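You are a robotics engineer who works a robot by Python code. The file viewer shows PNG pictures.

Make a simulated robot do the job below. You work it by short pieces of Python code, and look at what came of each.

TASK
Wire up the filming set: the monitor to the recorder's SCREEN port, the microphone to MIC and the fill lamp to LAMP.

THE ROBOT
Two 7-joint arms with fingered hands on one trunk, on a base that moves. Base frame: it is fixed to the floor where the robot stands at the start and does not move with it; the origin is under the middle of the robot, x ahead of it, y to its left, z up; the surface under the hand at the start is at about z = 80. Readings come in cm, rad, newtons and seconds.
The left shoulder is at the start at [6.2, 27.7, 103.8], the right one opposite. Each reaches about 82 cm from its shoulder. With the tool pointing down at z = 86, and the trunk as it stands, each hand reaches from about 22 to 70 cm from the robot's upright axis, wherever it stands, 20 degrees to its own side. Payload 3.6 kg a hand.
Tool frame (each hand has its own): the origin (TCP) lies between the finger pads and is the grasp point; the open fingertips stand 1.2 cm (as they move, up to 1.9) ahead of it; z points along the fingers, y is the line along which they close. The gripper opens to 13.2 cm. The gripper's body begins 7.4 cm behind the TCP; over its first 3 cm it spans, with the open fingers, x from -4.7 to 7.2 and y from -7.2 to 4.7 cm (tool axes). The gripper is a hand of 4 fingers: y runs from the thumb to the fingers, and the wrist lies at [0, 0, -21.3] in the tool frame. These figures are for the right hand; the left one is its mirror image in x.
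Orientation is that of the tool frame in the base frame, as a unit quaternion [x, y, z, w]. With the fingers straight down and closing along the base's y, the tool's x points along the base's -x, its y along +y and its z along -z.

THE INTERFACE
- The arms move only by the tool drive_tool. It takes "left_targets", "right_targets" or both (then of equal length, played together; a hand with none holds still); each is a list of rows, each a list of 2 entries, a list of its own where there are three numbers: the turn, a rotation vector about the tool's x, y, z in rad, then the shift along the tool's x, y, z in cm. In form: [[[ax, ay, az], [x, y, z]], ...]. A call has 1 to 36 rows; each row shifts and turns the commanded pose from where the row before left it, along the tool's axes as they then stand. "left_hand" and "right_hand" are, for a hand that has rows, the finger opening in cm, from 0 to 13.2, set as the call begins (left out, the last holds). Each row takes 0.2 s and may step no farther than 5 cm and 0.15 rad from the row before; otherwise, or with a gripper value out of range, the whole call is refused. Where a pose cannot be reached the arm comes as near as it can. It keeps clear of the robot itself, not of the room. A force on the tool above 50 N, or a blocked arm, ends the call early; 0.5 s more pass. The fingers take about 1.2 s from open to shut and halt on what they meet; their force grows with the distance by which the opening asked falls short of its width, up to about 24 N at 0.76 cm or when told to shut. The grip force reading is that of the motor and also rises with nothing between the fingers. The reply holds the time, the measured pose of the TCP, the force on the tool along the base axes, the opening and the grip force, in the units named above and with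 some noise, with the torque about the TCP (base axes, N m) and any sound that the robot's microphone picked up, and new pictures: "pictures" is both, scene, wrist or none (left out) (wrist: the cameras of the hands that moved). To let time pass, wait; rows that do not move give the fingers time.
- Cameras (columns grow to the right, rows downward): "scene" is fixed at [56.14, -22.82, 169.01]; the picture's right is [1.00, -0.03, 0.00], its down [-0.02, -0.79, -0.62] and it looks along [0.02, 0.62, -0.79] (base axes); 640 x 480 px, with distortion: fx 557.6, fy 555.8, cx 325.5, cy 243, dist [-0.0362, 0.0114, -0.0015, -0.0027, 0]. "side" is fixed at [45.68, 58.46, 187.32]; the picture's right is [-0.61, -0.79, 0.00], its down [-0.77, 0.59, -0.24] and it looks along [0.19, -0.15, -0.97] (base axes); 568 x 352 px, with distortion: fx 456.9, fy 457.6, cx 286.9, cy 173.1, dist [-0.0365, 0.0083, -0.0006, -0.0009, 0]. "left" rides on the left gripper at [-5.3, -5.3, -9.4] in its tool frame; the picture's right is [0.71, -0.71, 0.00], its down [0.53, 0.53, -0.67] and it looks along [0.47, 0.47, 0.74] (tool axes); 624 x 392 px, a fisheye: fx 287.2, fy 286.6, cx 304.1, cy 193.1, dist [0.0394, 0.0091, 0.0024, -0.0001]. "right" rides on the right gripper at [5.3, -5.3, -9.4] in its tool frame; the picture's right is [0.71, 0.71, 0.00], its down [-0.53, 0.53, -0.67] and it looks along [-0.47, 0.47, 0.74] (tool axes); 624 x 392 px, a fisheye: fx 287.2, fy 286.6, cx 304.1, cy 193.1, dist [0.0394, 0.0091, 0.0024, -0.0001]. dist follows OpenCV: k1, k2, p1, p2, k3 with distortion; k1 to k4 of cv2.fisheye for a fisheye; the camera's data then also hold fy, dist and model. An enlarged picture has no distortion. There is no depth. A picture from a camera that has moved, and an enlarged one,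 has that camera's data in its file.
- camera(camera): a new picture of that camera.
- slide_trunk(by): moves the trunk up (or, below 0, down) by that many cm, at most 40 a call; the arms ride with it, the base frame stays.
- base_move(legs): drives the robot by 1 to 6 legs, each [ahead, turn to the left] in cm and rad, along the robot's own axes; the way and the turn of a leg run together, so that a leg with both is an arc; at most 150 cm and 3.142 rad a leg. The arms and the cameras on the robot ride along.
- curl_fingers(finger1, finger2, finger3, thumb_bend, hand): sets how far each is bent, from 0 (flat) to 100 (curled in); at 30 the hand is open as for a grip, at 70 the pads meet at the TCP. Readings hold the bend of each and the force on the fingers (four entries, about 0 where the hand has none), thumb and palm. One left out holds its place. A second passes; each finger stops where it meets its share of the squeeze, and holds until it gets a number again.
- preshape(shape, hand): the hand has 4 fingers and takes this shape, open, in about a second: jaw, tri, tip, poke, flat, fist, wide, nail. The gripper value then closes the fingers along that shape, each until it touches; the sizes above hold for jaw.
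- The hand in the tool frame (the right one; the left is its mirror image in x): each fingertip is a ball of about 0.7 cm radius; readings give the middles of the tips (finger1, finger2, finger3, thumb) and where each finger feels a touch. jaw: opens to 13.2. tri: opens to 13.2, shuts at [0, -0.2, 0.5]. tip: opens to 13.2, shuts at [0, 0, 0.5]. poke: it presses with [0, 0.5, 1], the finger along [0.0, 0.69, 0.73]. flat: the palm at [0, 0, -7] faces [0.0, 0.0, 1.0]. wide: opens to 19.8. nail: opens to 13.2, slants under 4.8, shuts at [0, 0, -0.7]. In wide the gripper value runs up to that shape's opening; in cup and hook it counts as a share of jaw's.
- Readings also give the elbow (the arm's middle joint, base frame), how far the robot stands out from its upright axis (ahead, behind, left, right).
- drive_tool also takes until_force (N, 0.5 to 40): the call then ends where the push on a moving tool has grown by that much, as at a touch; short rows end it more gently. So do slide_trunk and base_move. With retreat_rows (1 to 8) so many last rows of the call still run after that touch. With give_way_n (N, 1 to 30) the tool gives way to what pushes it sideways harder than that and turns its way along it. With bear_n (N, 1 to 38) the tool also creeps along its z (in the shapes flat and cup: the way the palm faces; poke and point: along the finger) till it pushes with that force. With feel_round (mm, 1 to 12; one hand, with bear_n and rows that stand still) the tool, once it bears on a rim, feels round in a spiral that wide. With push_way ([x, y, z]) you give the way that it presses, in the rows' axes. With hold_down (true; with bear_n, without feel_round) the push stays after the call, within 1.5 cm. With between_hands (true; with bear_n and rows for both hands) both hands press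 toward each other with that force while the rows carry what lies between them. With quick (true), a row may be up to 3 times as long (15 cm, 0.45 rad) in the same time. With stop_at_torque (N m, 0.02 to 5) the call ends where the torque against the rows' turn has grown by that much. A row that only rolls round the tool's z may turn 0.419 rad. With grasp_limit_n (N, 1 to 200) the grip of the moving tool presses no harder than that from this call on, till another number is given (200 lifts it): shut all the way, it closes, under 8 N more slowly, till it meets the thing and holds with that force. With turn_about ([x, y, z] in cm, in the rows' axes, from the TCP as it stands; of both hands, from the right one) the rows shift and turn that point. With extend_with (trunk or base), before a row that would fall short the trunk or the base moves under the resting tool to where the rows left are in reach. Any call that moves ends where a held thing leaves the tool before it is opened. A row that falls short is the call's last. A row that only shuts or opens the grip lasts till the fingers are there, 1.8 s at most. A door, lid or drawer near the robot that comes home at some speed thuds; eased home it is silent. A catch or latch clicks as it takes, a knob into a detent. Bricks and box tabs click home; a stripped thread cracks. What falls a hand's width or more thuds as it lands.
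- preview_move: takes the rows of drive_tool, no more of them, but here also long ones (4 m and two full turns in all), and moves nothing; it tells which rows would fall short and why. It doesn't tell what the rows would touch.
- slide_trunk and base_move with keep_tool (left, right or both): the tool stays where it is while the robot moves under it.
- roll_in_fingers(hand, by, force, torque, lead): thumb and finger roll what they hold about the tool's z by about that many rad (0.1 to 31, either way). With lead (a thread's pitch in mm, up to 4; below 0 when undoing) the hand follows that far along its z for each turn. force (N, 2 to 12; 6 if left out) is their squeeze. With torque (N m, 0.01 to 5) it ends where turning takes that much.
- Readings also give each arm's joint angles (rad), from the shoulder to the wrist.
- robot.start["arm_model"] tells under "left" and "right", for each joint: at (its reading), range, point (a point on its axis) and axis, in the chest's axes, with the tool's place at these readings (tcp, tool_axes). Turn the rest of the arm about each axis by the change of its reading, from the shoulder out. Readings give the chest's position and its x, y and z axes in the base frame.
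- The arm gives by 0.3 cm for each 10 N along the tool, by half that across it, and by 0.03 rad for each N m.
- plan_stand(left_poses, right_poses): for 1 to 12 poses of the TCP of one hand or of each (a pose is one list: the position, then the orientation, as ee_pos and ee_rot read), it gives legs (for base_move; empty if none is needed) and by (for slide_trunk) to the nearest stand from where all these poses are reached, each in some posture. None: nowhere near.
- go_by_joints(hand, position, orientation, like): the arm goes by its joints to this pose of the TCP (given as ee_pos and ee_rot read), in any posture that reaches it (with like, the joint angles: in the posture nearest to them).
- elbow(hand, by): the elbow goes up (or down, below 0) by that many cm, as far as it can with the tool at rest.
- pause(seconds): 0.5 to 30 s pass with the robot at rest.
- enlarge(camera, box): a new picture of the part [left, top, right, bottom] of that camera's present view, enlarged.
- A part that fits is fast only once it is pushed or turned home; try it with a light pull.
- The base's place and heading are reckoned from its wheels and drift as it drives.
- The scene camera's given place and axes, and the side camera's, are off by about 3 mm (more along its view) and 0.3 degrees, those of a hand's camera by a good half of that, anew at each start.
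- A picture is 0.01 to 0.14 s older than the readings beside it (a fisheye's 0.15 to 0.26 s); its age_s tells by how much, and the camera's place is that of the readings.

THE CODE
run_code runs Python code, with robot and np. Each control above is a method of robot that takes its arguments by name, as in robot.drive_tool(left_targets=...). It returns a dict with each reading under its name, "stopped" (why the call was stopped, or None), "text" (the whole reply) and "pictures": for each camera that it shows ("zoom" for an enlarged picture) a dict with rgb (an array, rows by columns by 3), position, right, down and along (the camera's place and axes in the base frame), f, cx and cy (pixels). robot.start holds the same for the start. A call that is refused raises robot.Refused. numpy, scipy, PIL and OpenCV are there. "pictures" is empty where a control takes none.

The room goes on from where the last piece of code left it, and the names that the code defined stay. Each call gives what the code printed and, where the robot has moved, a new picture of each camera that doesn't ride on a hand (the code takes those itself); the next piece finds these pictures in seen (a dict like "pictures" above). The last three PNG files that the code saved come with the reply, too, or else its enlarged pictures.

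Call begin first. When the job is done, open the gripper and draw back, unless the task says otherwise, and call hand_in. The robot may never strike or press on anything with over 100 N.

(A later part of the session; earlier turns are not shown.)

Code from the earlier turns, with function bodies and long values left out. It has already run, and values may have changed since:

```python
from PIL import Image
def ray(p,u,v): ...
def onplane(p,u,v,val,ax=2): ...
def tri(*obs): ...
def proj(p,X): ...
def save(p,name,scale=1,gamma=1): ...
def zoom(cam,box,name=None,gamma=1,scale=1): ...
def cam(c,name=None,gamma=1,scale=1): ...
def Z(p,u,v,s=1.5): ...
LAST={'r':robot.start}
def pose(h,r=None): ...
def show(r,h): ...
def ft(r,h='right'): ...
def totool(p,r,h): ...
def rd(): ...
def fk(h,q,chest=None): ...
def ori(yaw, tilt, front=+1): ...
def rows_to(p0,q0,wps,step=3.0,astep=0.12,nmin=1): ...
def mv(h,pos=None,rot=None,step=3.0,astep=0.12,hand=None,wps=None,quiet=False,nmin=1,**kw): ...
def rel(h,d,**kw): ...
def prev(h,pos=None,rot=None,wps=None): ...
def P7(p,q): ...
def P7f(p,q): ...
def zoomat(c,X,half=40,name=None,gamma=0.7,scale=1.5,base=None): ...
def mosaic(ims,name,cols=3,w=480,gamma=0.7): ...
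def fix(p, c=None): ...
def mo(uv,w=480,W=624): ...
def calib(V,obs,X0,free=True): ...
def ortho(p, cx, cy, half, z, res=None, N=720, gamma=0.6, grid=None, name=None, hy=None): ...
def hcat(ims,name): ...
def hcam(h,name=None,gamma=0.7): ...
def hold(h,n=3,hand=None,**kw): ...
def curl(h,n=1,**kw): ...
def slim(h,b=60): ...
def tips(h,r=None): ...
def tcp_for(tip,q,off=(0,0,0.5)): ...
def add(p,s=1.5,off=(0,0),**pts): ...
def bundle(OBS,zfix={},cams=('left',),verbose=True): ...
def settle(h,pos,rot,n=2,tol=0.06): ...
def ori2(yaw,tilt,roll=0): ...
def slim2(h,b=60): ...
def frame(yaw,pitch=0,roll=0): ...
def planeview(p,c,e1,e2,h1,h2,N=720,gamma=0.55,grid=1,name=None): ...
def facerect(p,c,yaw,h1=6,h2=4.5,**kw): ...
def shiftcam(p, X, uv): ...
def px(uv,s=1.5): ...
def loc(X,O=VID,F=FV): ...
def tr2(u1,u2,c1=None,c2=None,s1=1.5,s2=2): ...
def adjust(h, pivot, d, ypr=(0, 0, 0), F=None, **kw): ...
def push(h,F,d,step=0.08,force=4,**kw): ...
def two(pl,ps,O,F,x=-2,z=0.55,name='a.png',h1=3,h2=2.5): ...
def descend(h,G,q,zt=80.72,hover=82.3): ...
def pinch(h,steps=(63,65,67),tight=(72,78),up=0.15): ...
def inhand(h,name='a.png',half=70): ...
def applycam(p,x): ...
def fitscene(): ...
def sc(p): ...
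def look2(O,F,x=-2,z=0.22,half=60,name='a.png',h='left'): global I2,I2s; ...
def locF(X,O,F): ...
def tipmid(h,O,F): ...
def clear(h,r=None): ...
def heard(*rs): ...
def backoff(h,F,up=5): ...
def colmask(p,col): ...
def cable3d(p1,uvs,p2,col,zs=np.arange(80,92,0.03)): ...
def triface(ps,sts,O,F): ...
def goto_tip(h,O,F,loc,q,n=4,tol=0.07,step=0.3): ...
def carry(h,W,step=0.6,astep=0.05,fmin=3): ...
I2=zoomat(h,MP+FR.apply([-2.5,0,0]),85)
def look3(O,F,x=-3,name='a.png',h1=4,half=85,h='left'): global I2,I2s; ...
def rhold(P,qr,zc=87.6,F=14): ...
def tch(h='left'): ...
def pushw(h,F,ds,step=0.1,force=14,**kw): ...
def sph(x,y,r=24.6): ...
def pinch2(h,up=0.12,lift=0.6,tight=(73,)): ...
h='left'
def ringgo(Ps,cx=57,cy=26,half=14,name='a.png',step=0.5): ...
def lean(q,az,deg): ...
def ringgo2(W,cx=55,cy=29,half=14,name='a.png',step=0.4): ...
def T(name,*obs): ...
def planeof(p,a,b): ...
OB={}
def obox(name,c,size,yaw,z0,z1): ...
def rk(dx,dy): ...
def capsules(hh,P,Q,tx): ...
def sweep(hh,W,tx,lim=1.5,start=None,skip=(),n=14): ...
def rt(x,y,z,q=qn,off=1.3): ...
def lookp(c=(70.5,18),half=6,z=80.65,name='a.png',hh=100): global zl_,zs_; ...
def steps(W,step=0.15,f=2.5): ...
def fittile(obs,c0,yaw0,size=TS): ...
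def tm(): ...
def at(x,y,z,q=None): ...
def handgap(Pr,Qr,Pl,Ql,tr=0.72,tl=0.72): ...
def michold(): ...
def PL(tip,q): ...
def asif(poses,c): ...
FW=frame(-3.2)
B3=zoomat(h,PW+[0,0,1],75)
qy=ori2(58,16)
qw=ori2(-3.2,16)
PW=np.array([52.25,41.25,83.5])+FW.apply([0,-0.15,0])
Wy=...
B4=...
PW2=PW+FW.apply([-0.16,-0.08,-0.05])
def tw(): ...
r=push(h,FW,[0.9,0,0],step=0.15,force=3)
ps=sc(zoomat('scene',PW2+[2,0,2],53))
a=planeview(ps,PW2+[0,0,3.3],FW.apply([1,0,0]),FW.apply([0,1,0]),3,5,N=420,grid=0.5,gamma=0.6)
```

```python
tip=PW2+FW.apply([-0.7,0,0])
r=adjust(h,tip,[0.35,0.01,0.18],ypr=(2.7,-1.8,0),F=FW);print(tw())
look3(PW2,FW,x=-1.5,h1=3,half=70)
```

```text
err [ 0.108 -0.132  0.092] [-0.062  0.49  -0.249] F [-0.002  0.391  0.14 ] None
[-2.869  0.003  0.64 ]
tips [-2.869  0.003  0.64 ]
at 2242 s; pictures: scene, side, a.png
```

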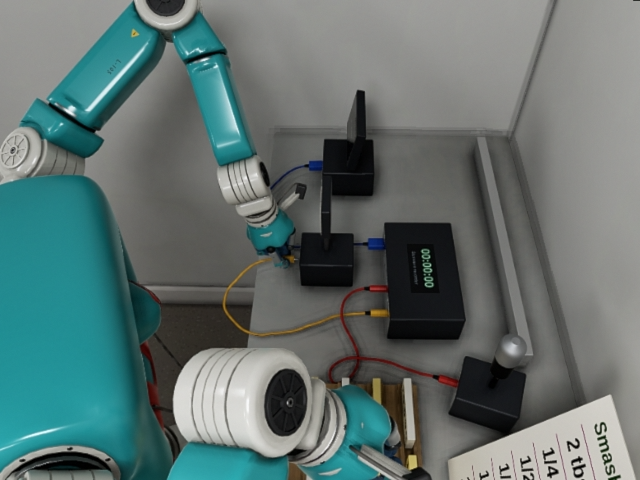

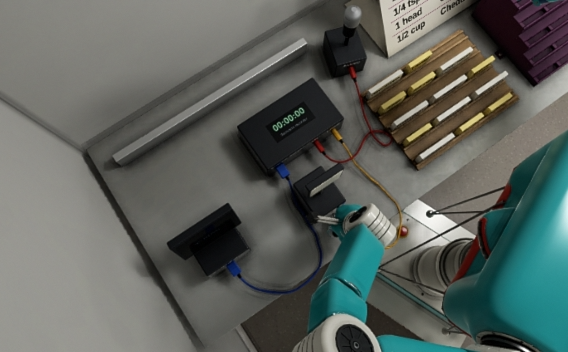

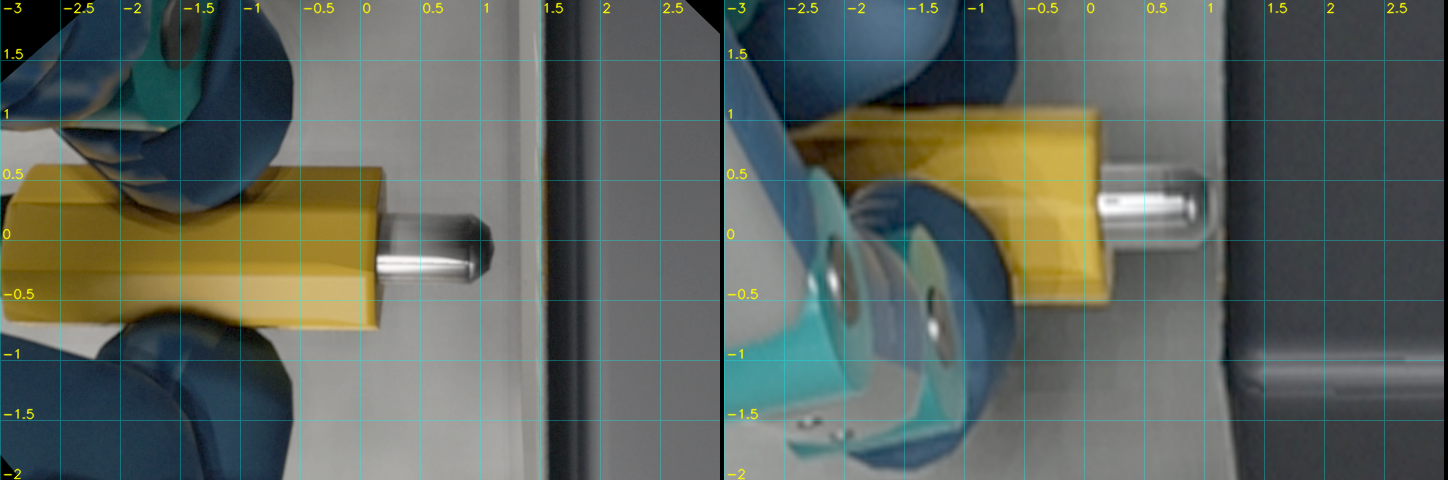

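```python
r=pushw(h,FW,[[0.3,0.04,0],[0.6,0,0]],step=0.06,force=3.5);print(tw())
look3(PW2,FW,x=-1.5,h1=3,half=70)
```

```text
t=2244.3 left pos [49.51 40.94 84.72] z [ 0.241 -0.004 -0.97 ] y [-0.97   0.011 -0.241] F [0.1, 1.3, -0.4] w 3.81 g 6.0 elb [33.65, 59.74, 124.82] stop stopped in row 11 (left hand): the force on the tool changed by as much as was asked; the commanded pose now lies on the row's line, as far along as the tool got
moved [0.414 0.113 0.01 ] Fstop [ 0.027  1.304 -0.4  ] F [0.424 0.474 0.04 ] fing [6.3, 0.1, 5.9] stopped in row 11 (left hand): the force on the tool changed by as much as  [] ['left_touch: [[-0.92, -0.01, 0.89], -, [0.26, 0.02, 0.68], -]']
[-2.523  0.193  0.665]
tips [-2.523  0.193  0.665]
at 2245 s; pictures: scene, side, a.png
```

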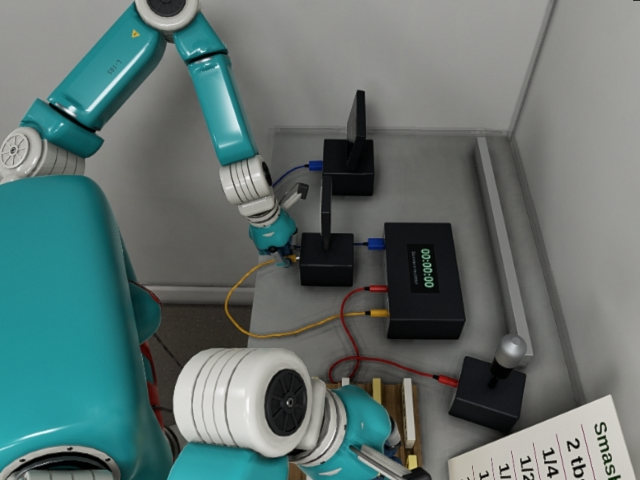

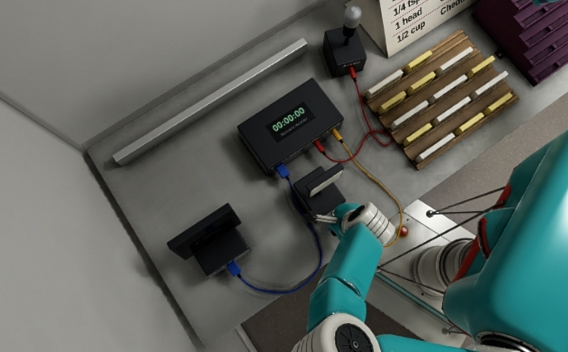

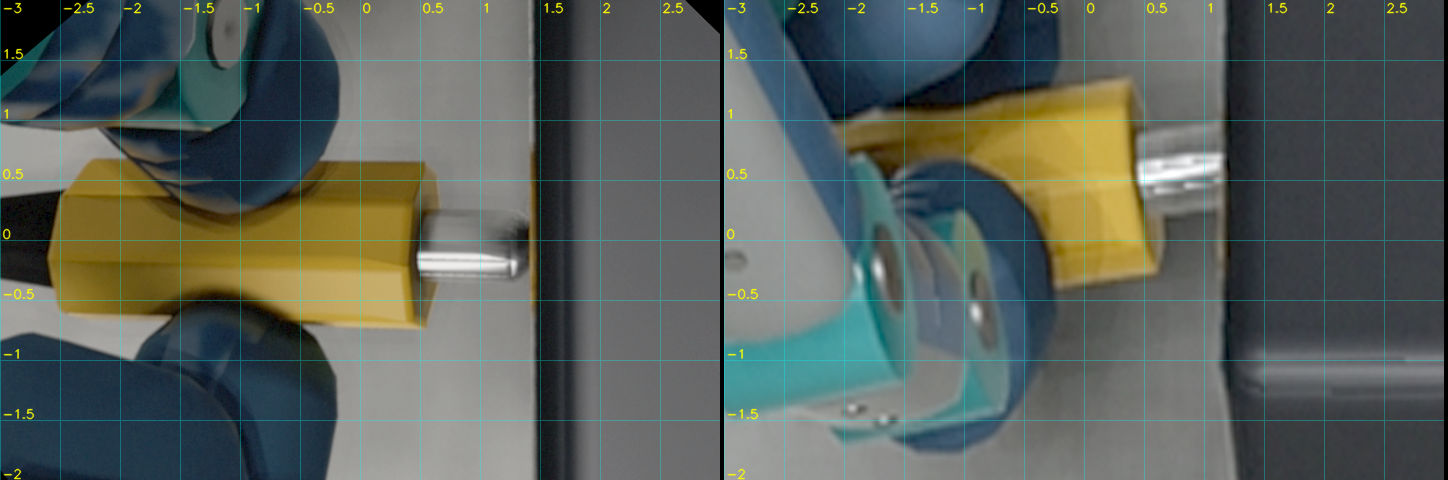

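```python
qv=ori2(45,45)
Wv=[([56,8,112],ori2(35,38)),(tcp_for([47,22,98],qv),qv),(tcp_for([45.5,29,88.5],qv),qv)]
print([handgap(np.array(w[0],float),w[1],*pose(h),tl=1.3) for w in Wv])
sweep('right',Wv,0.72,lim=4)
r=prev('right',wps=Wv)
if 'every row' in r['text']:
    for w in Wv:
        r=mv('right',*w,step=1.2,astep=0.07,until_force=3,quiet=True);print(np.round(pose('right')[0],1),r['right_elbow']);clear('right')
        if r['stopped']: break
    rd();print(tw(),LAST['r'][h+'_mean force'],LAST['r'][h+'_finger forces'][:3])
    pr=hcam('right','r.png');RZ=zoomat('right',PW2,40,'rz.png')
```

```text
[(np.float64(26.93), 'proxL', 'wrist'), (np.float64(12.42), 'proxL', 'wrist'), (np.float64(6.51), 'tipL', 'proxR')]
sweep []
right hand would fall short: row 5, 6, 7, 8, 9, 10, 11, 12 (row 5: joint 1, 4 at its end (1 is at the shoulder); short by 1.0 cm and 0.017 rad; the last pose is in reach with the trunk moved by -5.0 cm; with extend_with the robot looks for a place from which the rows are in reach)
right fingertips at the last pose, as now bent (base frame): [[46.2, 28.4, 88.3], [44.4, 27.8, 90.6], [45.2, 29.0, 88.5], [42.2, 25.6, 89.7]]
at 2245 s; pictures: scene, side
```

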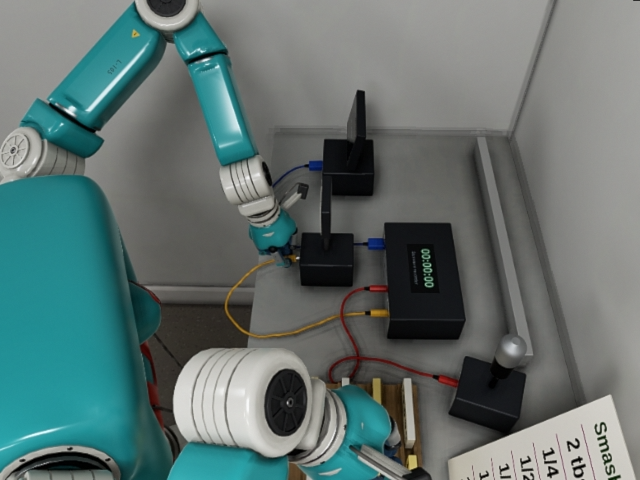

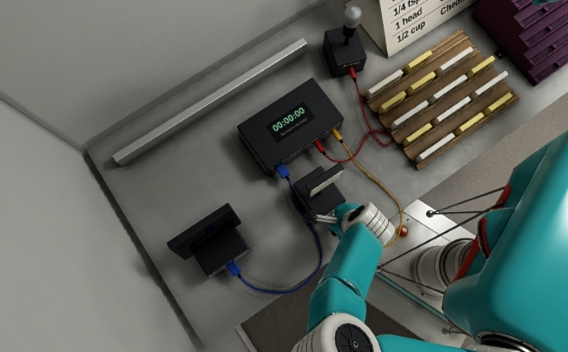

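```python
for yw,tl,tp in ((75,45,[44,30,88]),(85,50,[43.5,31,87.5]),(65,35,[45,29.5,88]),(60,30,[45.5,29,88])):
    qv=ori2(yw,tl);Wv=[([58,10,112],ori2(45,35)),(tcp_for([49,24,99],qv),qv),(tcp_for(tp,qv),qv)]
    cp=Wv[-1][0]+qv.apply([5.3,-5.3,-9.4]);d=(PW2-cp)/np.linalg.norm(PW2-cp)
    print(yw,tl,'cam',np.round(cp,1),'dir in cam',np.round([d@qv.apply([.71,.71,0]),d@qv.apply([-.53,.53,-.67]),d@qv.apply([-.47,.47,.74])],2),handgap(np.array(Wv[-1][0]),qv,*pose(h),tl=1.3))
    r=prev('right',wps=Wv)
```

```text
75 45 cam [48.3 25.5 98.7] dir in cam [-0.03 -0.67  0.74] (np.float64(6.39), 'tipR', 'proxR')
every row is in reach
right fingertips at the last pose, as now bent (base frame): [[44.8, 29.8, 87.8], [43.6, 28.4, 90.1], [43.7, 29.9, 88.0], [42.8, 25.4, 89.2]]
85 50 cam [48.4 26.4 97.9] dir in cam [ 0.13 -0.69  0.71] (np.float64(5.66), 'tipR', 'proxR')
every row is in reach
right fingertips at the last pose, as now bent (base frame): [[44.4, 30.9, 87.3], [43.4, 29.2, 89.5], [43.2, 30.8, 87.5], [43.1, 26.1, 88.3]]
65 35 cam [49.2 26.  99.1] dir in cam [-0.22 -0.64  0.74] (np.float64(6.33), 'th', 'body')
every row is in reach
right fingertips at the last pose, as now bent (base frame): [[45.8, 29.2, 87.8], [44.6, 28.4, 90.4], [44.7, 29.5, 88.0], [43.2, 25.4, 90.0]]
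60 30 cam [49.9 26.  99.2] dir in cam [-0.32 -0.6   0.73] (np.float64(6.33), 'th', 'body')
every row is in reach
right fingertips at the last pose, as now bent (base frame): [[46.3, 28.6, 87.8], [45.1, 28.2, 90.4], [45.2, 29.0, 88.0], [43.4, 25.3, 90.4]]
at 2245 s; pictures: scene, side
```

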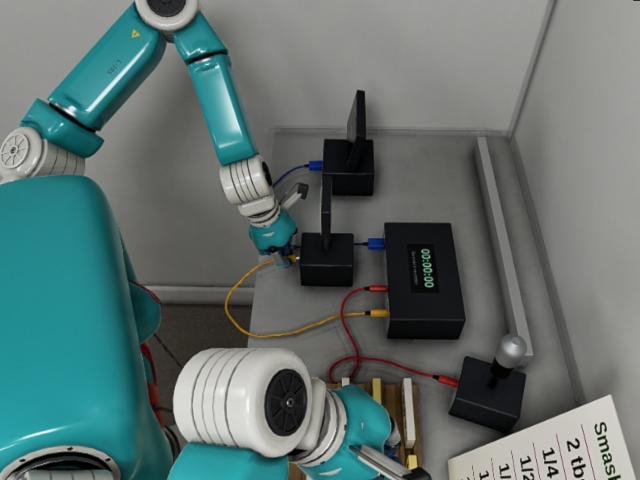

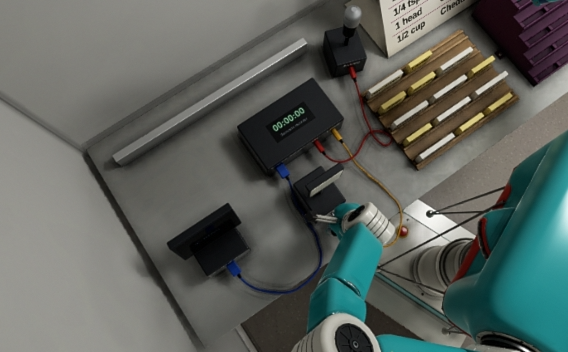

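```python
rng=np.random.default_rng(0);cand=[]
SH=np.array([32.4,-10.7,107.5]);CN=np.array([np.cos(.34),np.sin(.34),0]);Pl,Ql=pose(h)
for i in range(6000):
    yw,tl,ro=rng.uniform(50,110),rng.uniform(35,70),rng.uniform(-30,30);tp=np.array([rng.uniform(41,50),rng.uniform(27,34),rng.uniform(87,94)])
    qv=ori2(yw,tl,ro);P=tcp_for(tp,qv);cp=P+qv.apply([5.3,-5.3,-9.4]);d=(PW2-cp)/np.linalg.norm(PW2-cp);wr=P+qv.apply([0,0,-21.3])
    v=d@qv.apply([-.53,.53,-.67]);u=d@qv.apply([.71,.71,0])
    if abs(v)>0.5 or abs(u)>0.5 or cp[0]>48.3 or np.linalg.norm(wr-SH)<28.5 or (wr-[18.7,14,0])@CN<22: continue
    cand.append((np.linalg.norm(PW2-cp),yw,tl,ro,tp,cp,u,v))
cand.sort(key=lambda c:c[0]);print(len(cand))
for c in cand[:4]:
    qv=ori2(*c[1:4]);Wv=[([58,10,112],ori2(50,38)),(tcp_for([49,24,99],qv),qv),(tcp_for(c[4],qv),qv)]
    print(np.round(c[:4],1),np.round(c[4],1),np.round(c[5],1),np.round(c[6:],2),handgap(np.array(Wv[-1][0]),qv,Pl,Ql,tl=1.3));r=prev('right',wps=Wv)
```

```text
40
[ 19.6 108.   45.2 -26. ] [46.4 33.2 87.1] [47.4 30.1 99.1] [ 0.23 -0.48] (np.float64(2.13), 'tipR', 'proxR')
right hand would fall short: row 10, 11 (row 10: joint 4, 6 at its end (1 is at the shoulder); short by 2.5 cm and 0.14 rad; another posture of the arm reaches the last pose; with extend_with the robot looks for a place from which the rows are in reach)
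right fingertips at the last pose, as now bent (base frame): [[47.1, 33.5, 87.3], [45.9, 31.4, 89.0], [46.1, 32.9, 87.0], [47.3, 28.5, 88.2]]
[ 20.6  94.3  65.3 -16.7] [44.4 32.9 87.1] [47.4 26.4 97.2] [ 0.31 -0.47] (np.float64(3.52), 'tipR', 'proxR')
right hand would fall short: row 7, 8, 9, 10, 11, 12, 13, 14, 15, 16 (row 7: joint 1, 4 at its end (1 is at the shoulder); short by 0.4 cm and 0.017 rad; another posture of the arm reaches the last pose; with extend_with the robot looks for a place from which the rows are in reach)
right fingertips at the last pose, as now bent (base frame): [[45.2, 33.0, 87.2], [44.2, 30.6, 88.5], [44.1, 32.7, 87.0], [44.9, 28.0, 86.6]]
[ 20.8 106.6  58.6 -21.9] [45.3 32.8 88. ] [48.2 27.8 98.9] [ 0.33 -0.42] (np.float64(2.9), 'tipR', 'proxR')
right hand would fall short: row 9, 10, 11 (row 9: joint 4, 6 at its end (1 is at the shoulder); short by 2.5 cm and 0.14 rad; another posture of the arm reaches the last pose; with extend_with the robot looks for a place from which the rows are in reach)
right fingertips at the last pose, as now bent (base frame): [[46.1, 33.1, 88.1], [45.3, 30.6, 89.6], [45.1, 32.5, 87.8], [46.7, 28.0, 88.0]]
[ 20.8  94.7  43.9 -21.5] [46.2 33.8 89. ] [ 47.4  30.9 101. ] [ 0.15 -0.46] (np.float64(1.75), 'tipR', 'proxR')
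right hand would fall short: row 9, 10 (row 9: joint 4, 6 at its end (1 is at the shoulder); short by 2.4 cm and 0.105 rad; another posture of the arm reaches the last pose; with extend_with the robot looks for a place from which the rows are in reach)
right fingertips at the last pose, as now bent (base frame): [[47.0, 33.9, 89.0], [45.5, 32.2, 90.9], [45.9, 33.6, 88.8], [46.1, 29.0, 90.2]]
at 2245 s; pictures: scene, side
```

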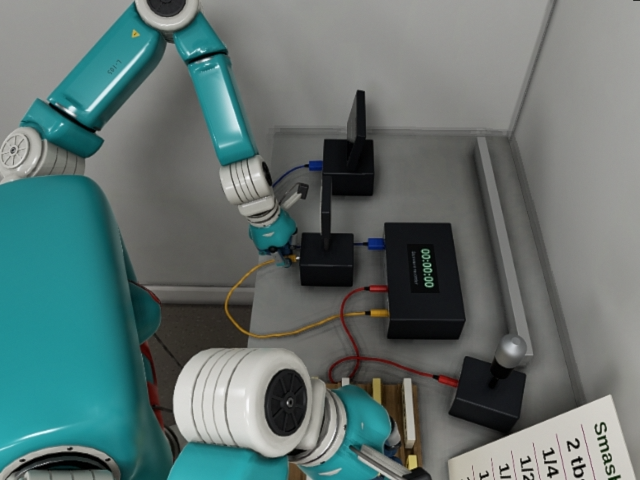

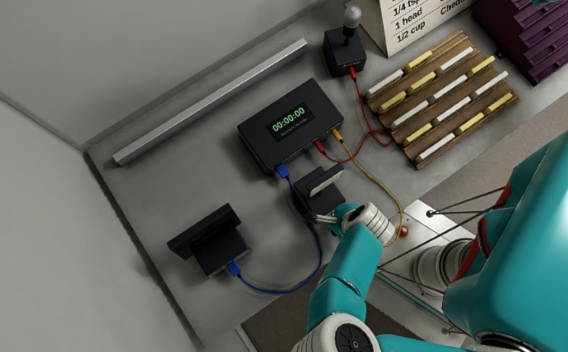

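```python
tip=PW2+FW.apply([-0.05,0.05,0.5])
P,Q=pose(h);dR=FW*frame(-2.3,-7.5,-9)*FW.inv();Qn=dR*Q;Pn=tip+dR.apply(P-tip)+FW.apply([-0.3,0,-0.07])
print(FW.inv().apply(Qn.apply([0,0,-1])))
sweep(h,[(Pn,Qn),(Pn+FW.apply([1.3,0,0]),Qn)],1.1,lim=2.5);r=prev(h,wps=[(Pn,Qn),(Pn+FW.apply([1.3,0,0]),Qn)])
r=push(h,FW,[-0.3,0,0],step=0.1,force=4)
r=mv(h,Pn,Qn,step=0.15,astep=0.02,until_force=3,quiet=True);settle(h,Pn,Qn);print(tw(),tch(h))
look3(PW2,FW,x=-1.5,h1=3,half=70);print(locF(fix(I2)['position'],PW2,FW))
```

```text
[-0.108  0.147  0.983]
sweep ['w0:th-lampbase 0.93', 'w0:cam-lamphead 1.46', 'w1:f2-lampbase 0.41', 'w1:cam-lamphead 0.74', 'w1:body-lampstem 2.26']
every row is in reach
left fingertips at the last pose, as now bent (base frame): [[50.8, 42.4, 83.9], [51.0, 41.5, 87.3], [50.7, 40.5, 84.6], [47.8, 41.7, 88.4]]
moved [-0.419 -0.023  0.06 ] Fstop [-0.36  -0.721  0.4  ] F [ 0.265  0.095 -0.27 ] fing [6.1, 0.0, 5.9, 0.0, 0.0, 0.0]  []
t=2247.9 left pos [49.29 41.15 84.81] z [ 0.192 -0.059 -0.98 ] y [-0.981  0.007 -0.193] F [0.2, -0.2, -0.4] w 3.53 g 0.1 elb [32.7, 60.84, 124.46] stop stopped in row 6 (left hand): the held thing left the tool; the commanded pose is now the measured one
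t=2250.4 left pos [49.31 41.25 85.02] z [ 0.102 -0.154 -0.983] y [-0.994  0.02  -0.106] F [0.1, 0.1, 0.0] w 3.5 g 0.1 elb [31.88, 62.71, 122.99] stop None
[-2.781  0.365  1.143] []
tips [-2.781  0.365  1.143]
[ 1.315  6.741 10.24 ]
at 2250 s; pictures: scene, side, a.png
```

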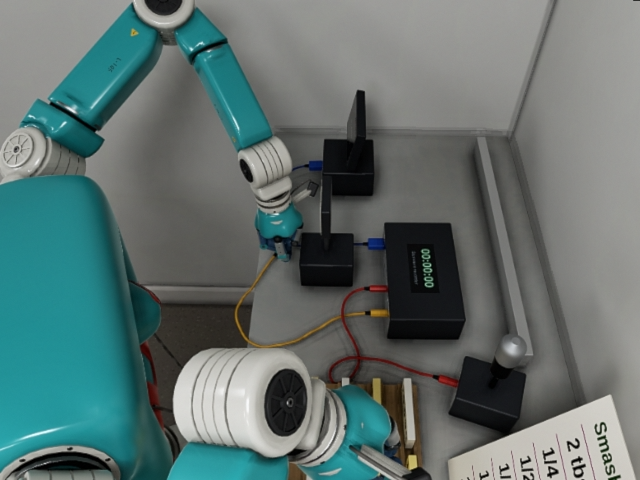

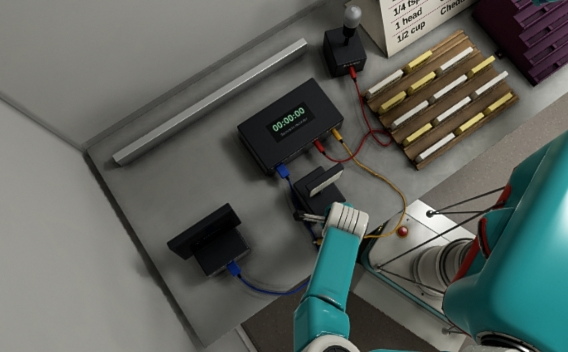

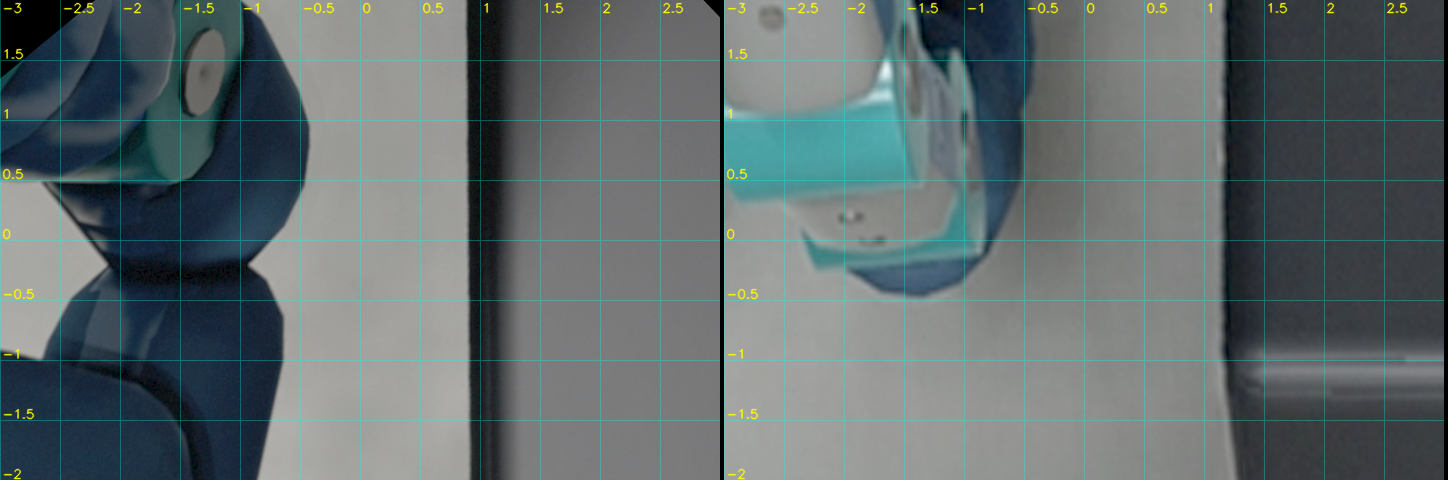

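```python
print(pose('left'))
```

```text
(array([49.31, 41.25, 85.02]), Rotation.from_matrix(array([[-0.036, -0.994,  0.102],
                            [-0.988,  0.02 , -0.154],
                            [ 0.151, -0.106, -0.983]])))
at 2250 s; pictures: none, as the robot has not moved
```

```python
h='left'
p,q=pose(h)
r=mv(h,p+np.array([0,0,6]),q,step=1.0,until_force=5); 
r=mv(h,np.array([48.5,42.5,96]),ori2(-3.2,14),step=1.5,until_force=6)
lookp(c=(48,43),half=9,z=80.6,name='a.png')
print(clear('left'))
```

```text
t=2253.3 left pos [49.52 41.13 91.07] z [ 0.091 -0.151 -0.984] y [-0.995  0.02  -0.095] F [0.2, -0.4, -0.1] w 3.52 g 0.1 elb [29.44, 62.41, 125.59] stop None
t=2255.8 left pos [48.48 42.47 95.87] z [ 0.252 -0.012 -0.968] y [-0.966  0.053 -0.253] F [0.1, 0.5, 0.2] w 3.52 g 0.0 elb [25.55, 62.32, 129.36] stop None
   clear ['hand-lamp head:5.6', 'cam-lamp head:5.5']
None
at 2256 s; pictures: scene, side, a.png
```

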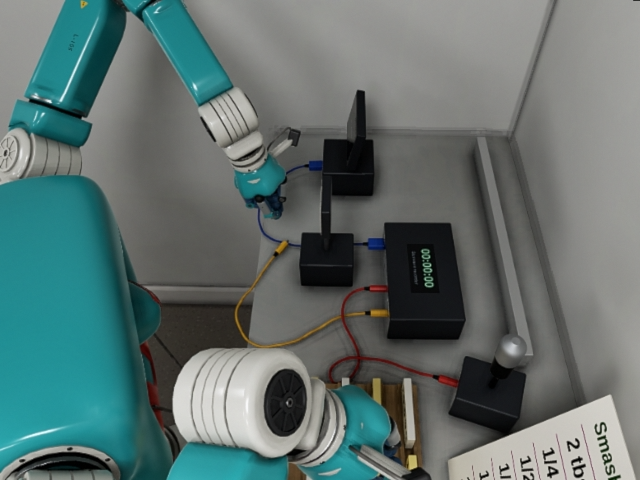

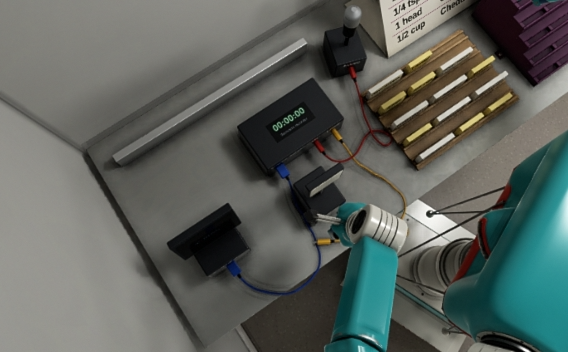

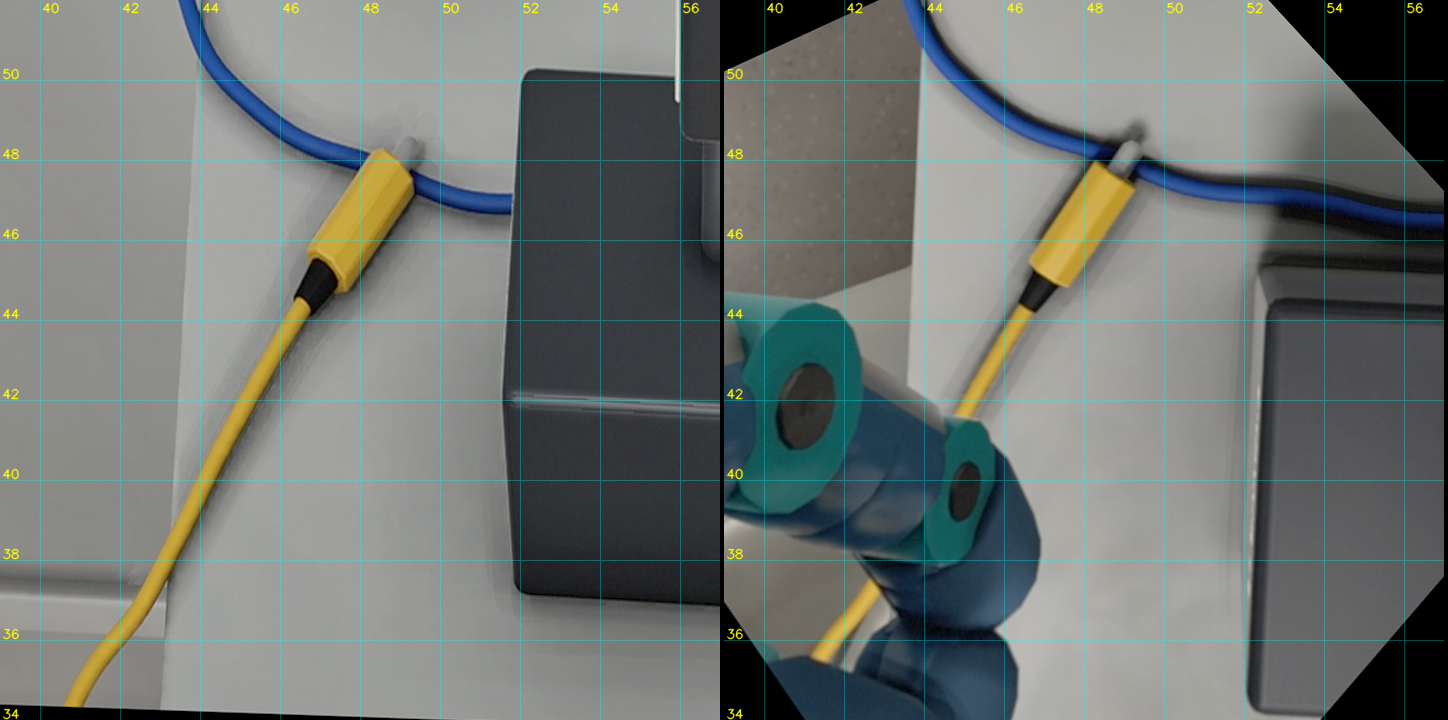

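```python
h='left'
print(OB['lampbase'],OB['lamphead'])
G=np.array([47.77,46.22]);qg=ori2(57,14)
W=[(tcp_for([*G,92],qg),qg),(tcp_for([*G,84],qg),qg),(tcp_for([*G,80.8],qg),qg)]
sweep(h,W,1.9,lim=2.5)
prev(h,wps=W)
for yaw,t in [(50,16),(57,18),(45,16)]:
    q_=ori2(yaw,t);sweep(h,[(tcp_for([*G,80.8],q_),q_)],1.9,lim=2.5,start=(tcp_for([*G,88],q_),q_))
```

```text
(array([57.1 , 41.  , 83.35]), array([4.95, 3.95, 3.35]), Rotation.from_matrix(array([[ 0.998,  0.056,  0.   ],
                            [-0.056,  0.998, -0.   ],
                            [-0.   ,  0.   ,  1.   ]]))) (array([57.1, 41. , 97.2]), array([1. , 4.2, 4.2]), Rotation.from_matrix(array([[ 0.998,  0.056,  0.   ],
                            [-0.056,  0.998, -0.   ],
                            [-0.   ,  0.   ,  1.   ]])))
sweep ['w1:midR-lampbase 0.67', 'w2:proxR-lampbase 0.37']
every row is in reach
left fingertips at the last pose, as now bent (base frame): [[46.9, 46.7, 80.7], [47.6, 46.2, 83.7], [47.6, 46.2, 81.2], [45.8, 43.5, 84.4]]
sweep ['w0:proxR-lampbase 0.84']
sweep ['w0:proxR-lampbase 0.50']
sweep ['w0:proxR-lampbase 1.16']
at 2256 s; pictures: scene, side
```

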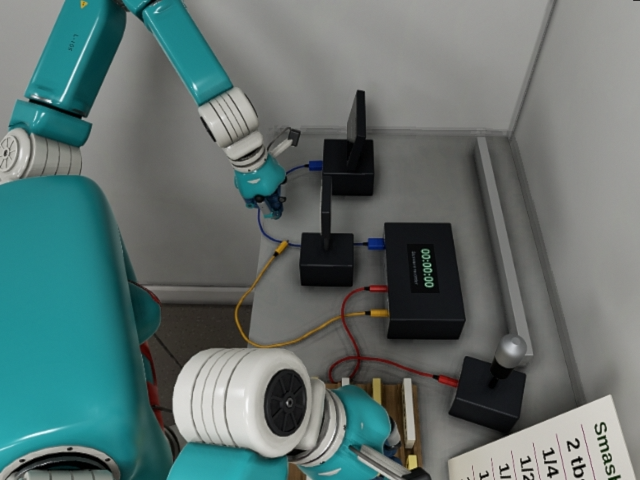

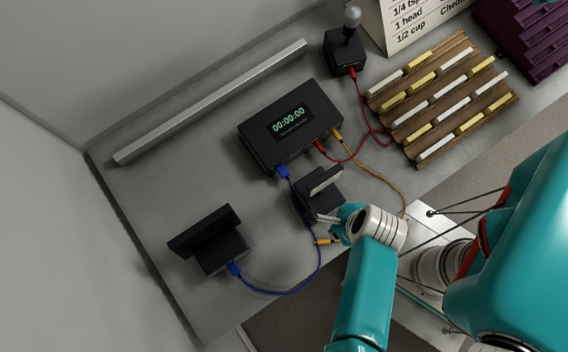

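```python
qg=ori2(55,16)
r=curl(h,2,finger1=64,finger3=64);ft(r,h)
r=mv(h,tcp_for([*G,91],qg),qg,step=1.5,astep=0.08,until_force=4)
r=mv(h,tcp_for([*G,84],qg),qg,step=0.7,until_force=3)
settle(h,tcp_for([*G,83],qg),qg)
print(tips(h)[[0,2]]);clear(h)
lookp(c=(47.8,46.2),half=4,z=80.65,name='a.png')
```

```text
fingers [[-1.72, 0.0, 0.49], [0.02, -0.53, -2.24], [1.62, 0.03, 0.43], [0.01, 2.38, -3.8]] [64.0, 87.0, 64.0, 100.0] 3.68 [0.1, 0.1, 0.0, 0.1, 0.0, 0.0] 0.0
t=2260.8 left pos [47.61 46.23 91.52] z [ 0.155  0.221 -0.963] y [-0.554 -0.788 -0.27 ] F [-0.3, 0.9, -0.5] w 3.68 g 0.1 elb [29.57, 58.68, 130.37] stop None
t=2264.0 left pos [47.69 46.05 84.29] z [ 0.158  0.224 -0.962] y [-0.55  -0.789 -0.274] F [-0.4, -0.1, 0.4] w 3.67 g 0.1 elb [33.96, 58.54, 125.73] stop None
t=2266.2 left pos [47.78 46.01 83.5 ] z [ 0.155  0.236 -0.959] y [-0.55  -0.786 -0.282] F [-0.6, -0.5, -0.1] w 3.67 g 0.0 elb [34.86, 58.31, 125.09] stop None
[[46.445 47.109 83.043]
 [49.159 45.162 83.066]]
   clear ['hand-lamp head:5.4', 'hand-lamp base:2.9']
at 2266 s; pictures: scene, side, a.png
```

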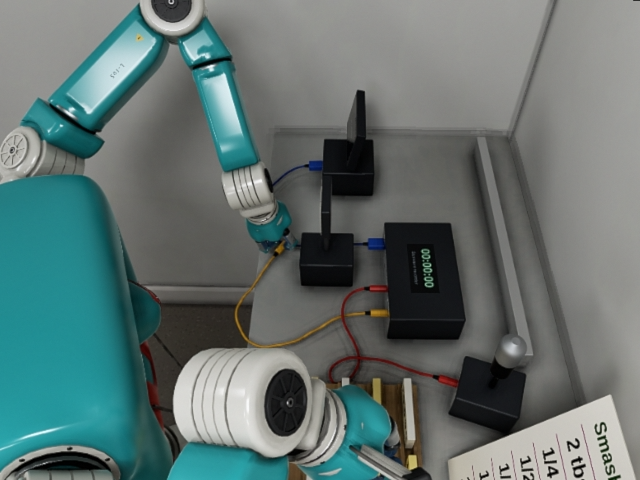

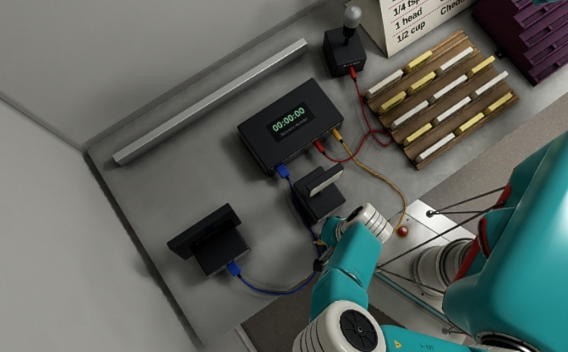

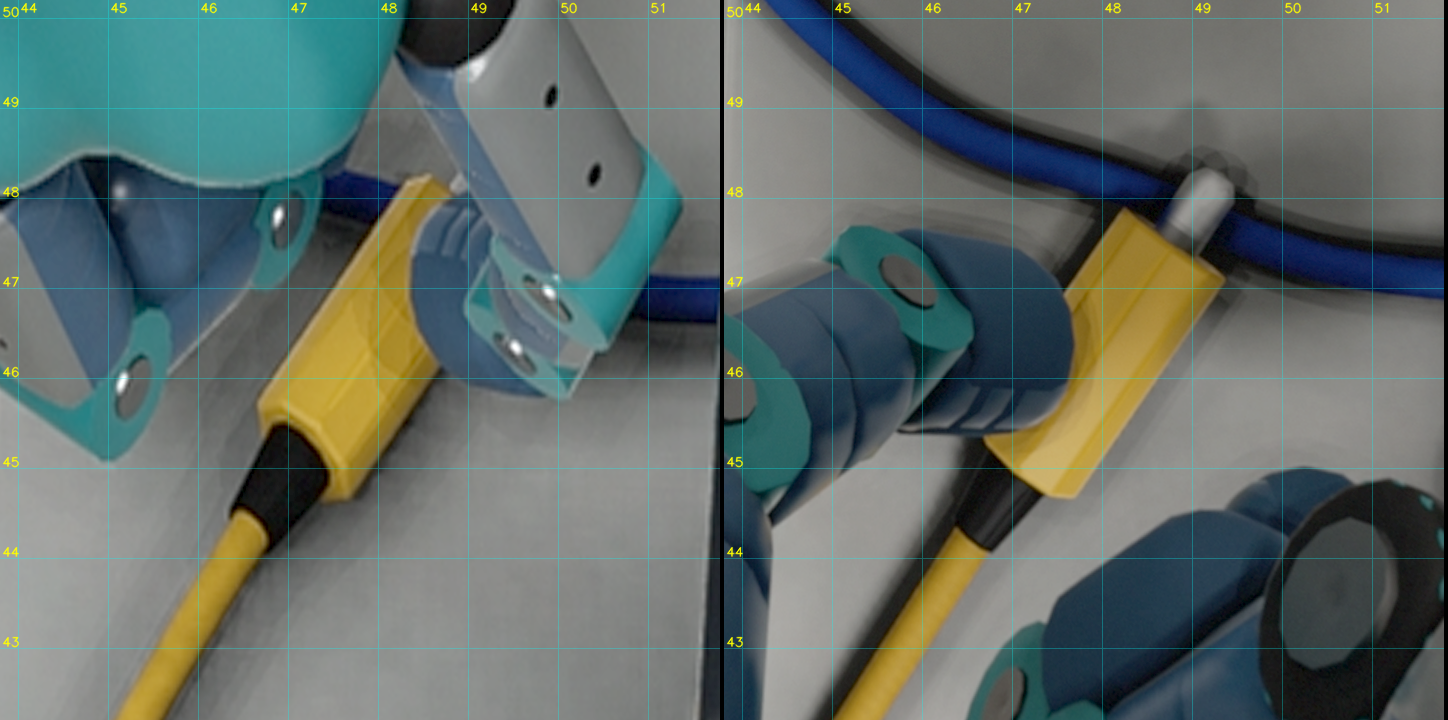

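```python
G=np.array([47.88,46.17])
descend(h,G,qg,zt=80.7,hover=82.0)
lookp(c=(47.8,46.2),half=4,z=80.65,name='a.png')
```

```text
t=2269.2 left pos [47.86 45.94 82.48] z [ 0.156  0.227 -0.961] y [-0.55  -0.788 -0.276] F [0.0, -0.2, -0.2] w 3.67 g 0.1 elb [35.06, 58.67, 124.47] stop None
t=2271.7 left pos [47.85 46.24 81.34] z [ 0.158  0.224 -0.962] y [-0.55  -0.789 -0.274] F [-1.2, 1.0, 1.6] w 3.66 g 1.0 elb [35.64, 58.47, 123.41] stop stopped in row 9 (left hand): the force on the tool changed by as much as was asked; the commanded pose now lies on the row's line, as far along as the tool got
t=2272.2 left pos [47.93 46.1  81.32] z [ 0.158  0.224 -0.962] y [-0.55  -0.789 -0.274] F [0.2, 0.1, 3.9] w 3.71 g 2.0 elb [35.64, 58.47, 123.41] stop None
[[46.64  47.238 80.708]
 [49.369 45.313 80.769]]
fingers [[-1.71, -0.02, 0.64], [0.02, -0.53, -2.24], [1.63, -0.02, 0.58], [0.01, 2.38, -3.8]] [64.0, 87.0, 64.0, 100.0] 3.71 [0.2, 0.0, 3.8, 0.0, 0.0, 0.0] 2.0
at 2272 s; pictures: scene, side, a.png
```

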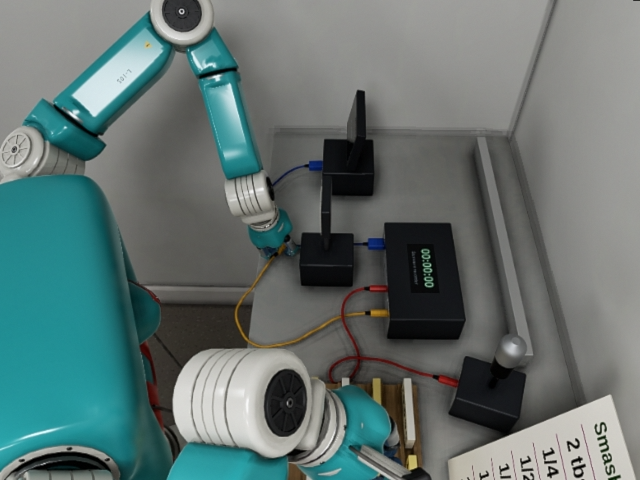

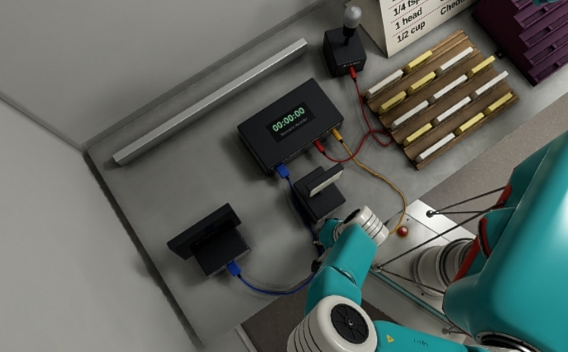

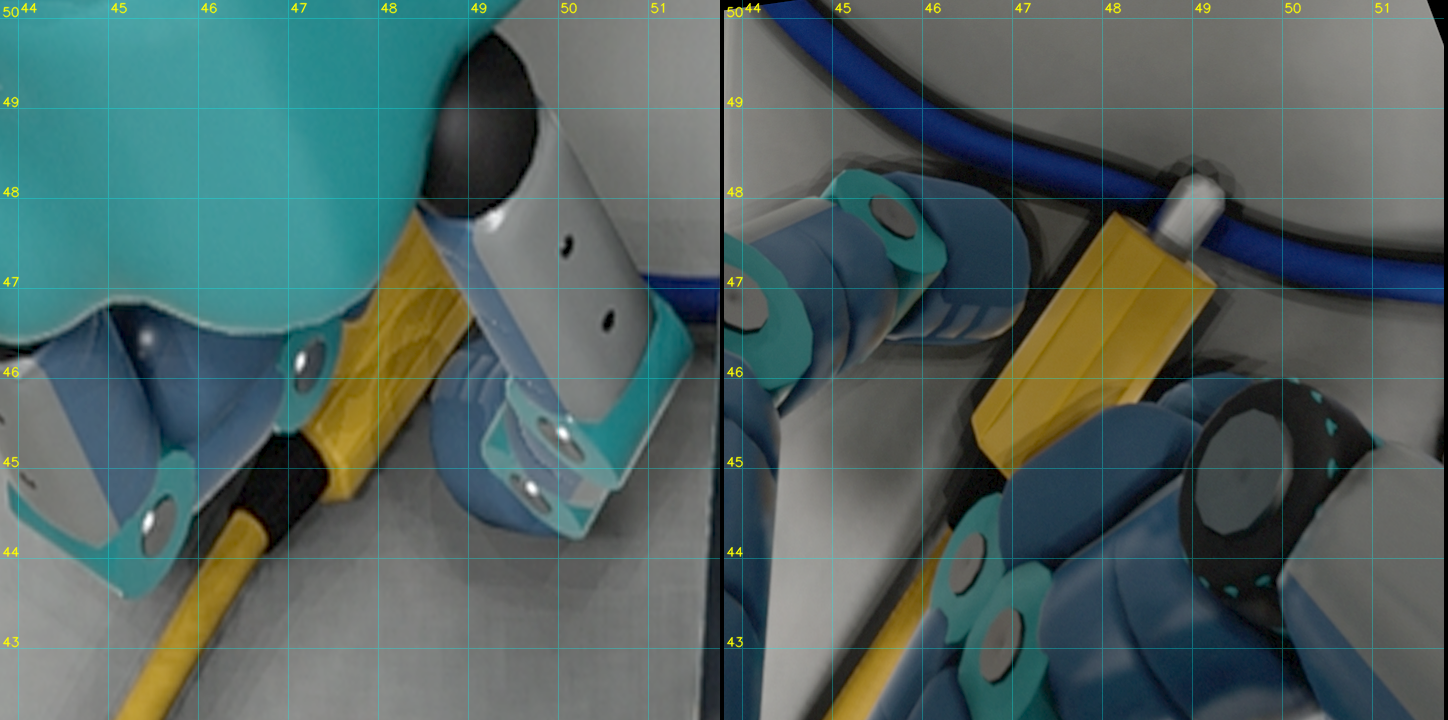

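```python
hd=np.array([np.cos(np.radians(55)),np.sin(np.radians(55)),0])
p,q=pose(h)
r=mv(h,p+np.array([0,0,0.16])-0.25*hd,qg,step=0.15,nmin=3);rd();print(tips(h)[[0,2]]);ft(LAST['r'],h)
hold(h,1,grasp_limit_n=12)
for b in (65.5,66.5,67.3,68):
    r=curl(h,1,finger1=b,finger3=b);print(b,r[h+'_fingertips'][0],r[h+'_fingertips'][2],r[h+'_finger forces'][:3],r[h+'_contact_force'],tch(h))
print(tips(h)[[0,2]])
lookp(c=(47.8,46.2),half=4,z=80.65,name='a.png')
```

```text
t=2273.3 left pos [47.54 45.89 81.34] z [ 0.156  0.227 -0.961] y [-0.55  -0.788 -0.276] F [0.9, 0.2, 0.3] w 3.62 g 0.0 elb [35.4, 58.62, 123.35] stop None
[[46.293 46.998 80.824]
 [48.976 45.111 80.795]]
fingers [[-1.65, -0.04, 0.54], [0.02, -0.53, -2.24], [1.63, -0.02, 0.56], [0.08, 2.37, -3.86]] [64.0, 87.0, 64.0, 100.0] 3.62 [0.1, 0.1, 0.1, 0.1, 0.1, 0.0] 0.0
65.5 [-1.48, 0.1, 0.49] [1.49, -0.06, 0.41] [0.0, 0.0, 0.0] [-0.3, -0.7, -0.2] []
66.5 [-1.38, -0.05, 0.51] [1.2, -0.03, 0.55] [0.1, 0.1, 0.0] [-0.7, 0.4, 0.0] []
67.3 [-1.03, 0.05, 0.53] [1.18, -0.03, 0.59] [1.6, 0.0, 1.4] [-1.0, -0.4, 1.0] ['left_touch: [[-0.59, 0.01, 0.55], -, [0.61, 0.06, 0.72], -]']
68 [-0.97, -0.03, 0.48] [1.22, -0.03, 0.63] [3.6, 0.1, 4.6] [-0.4, 1.4, 1.0] ['left_touch: [[-0.52, 0.02, 0.58], -, [0.79, 0.15, 0.83], -]']
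[[46.837 46.566 80.916]
 [48.656 45.347 80.774]]
at 2279 s; pictures: scene, side, a.png
```

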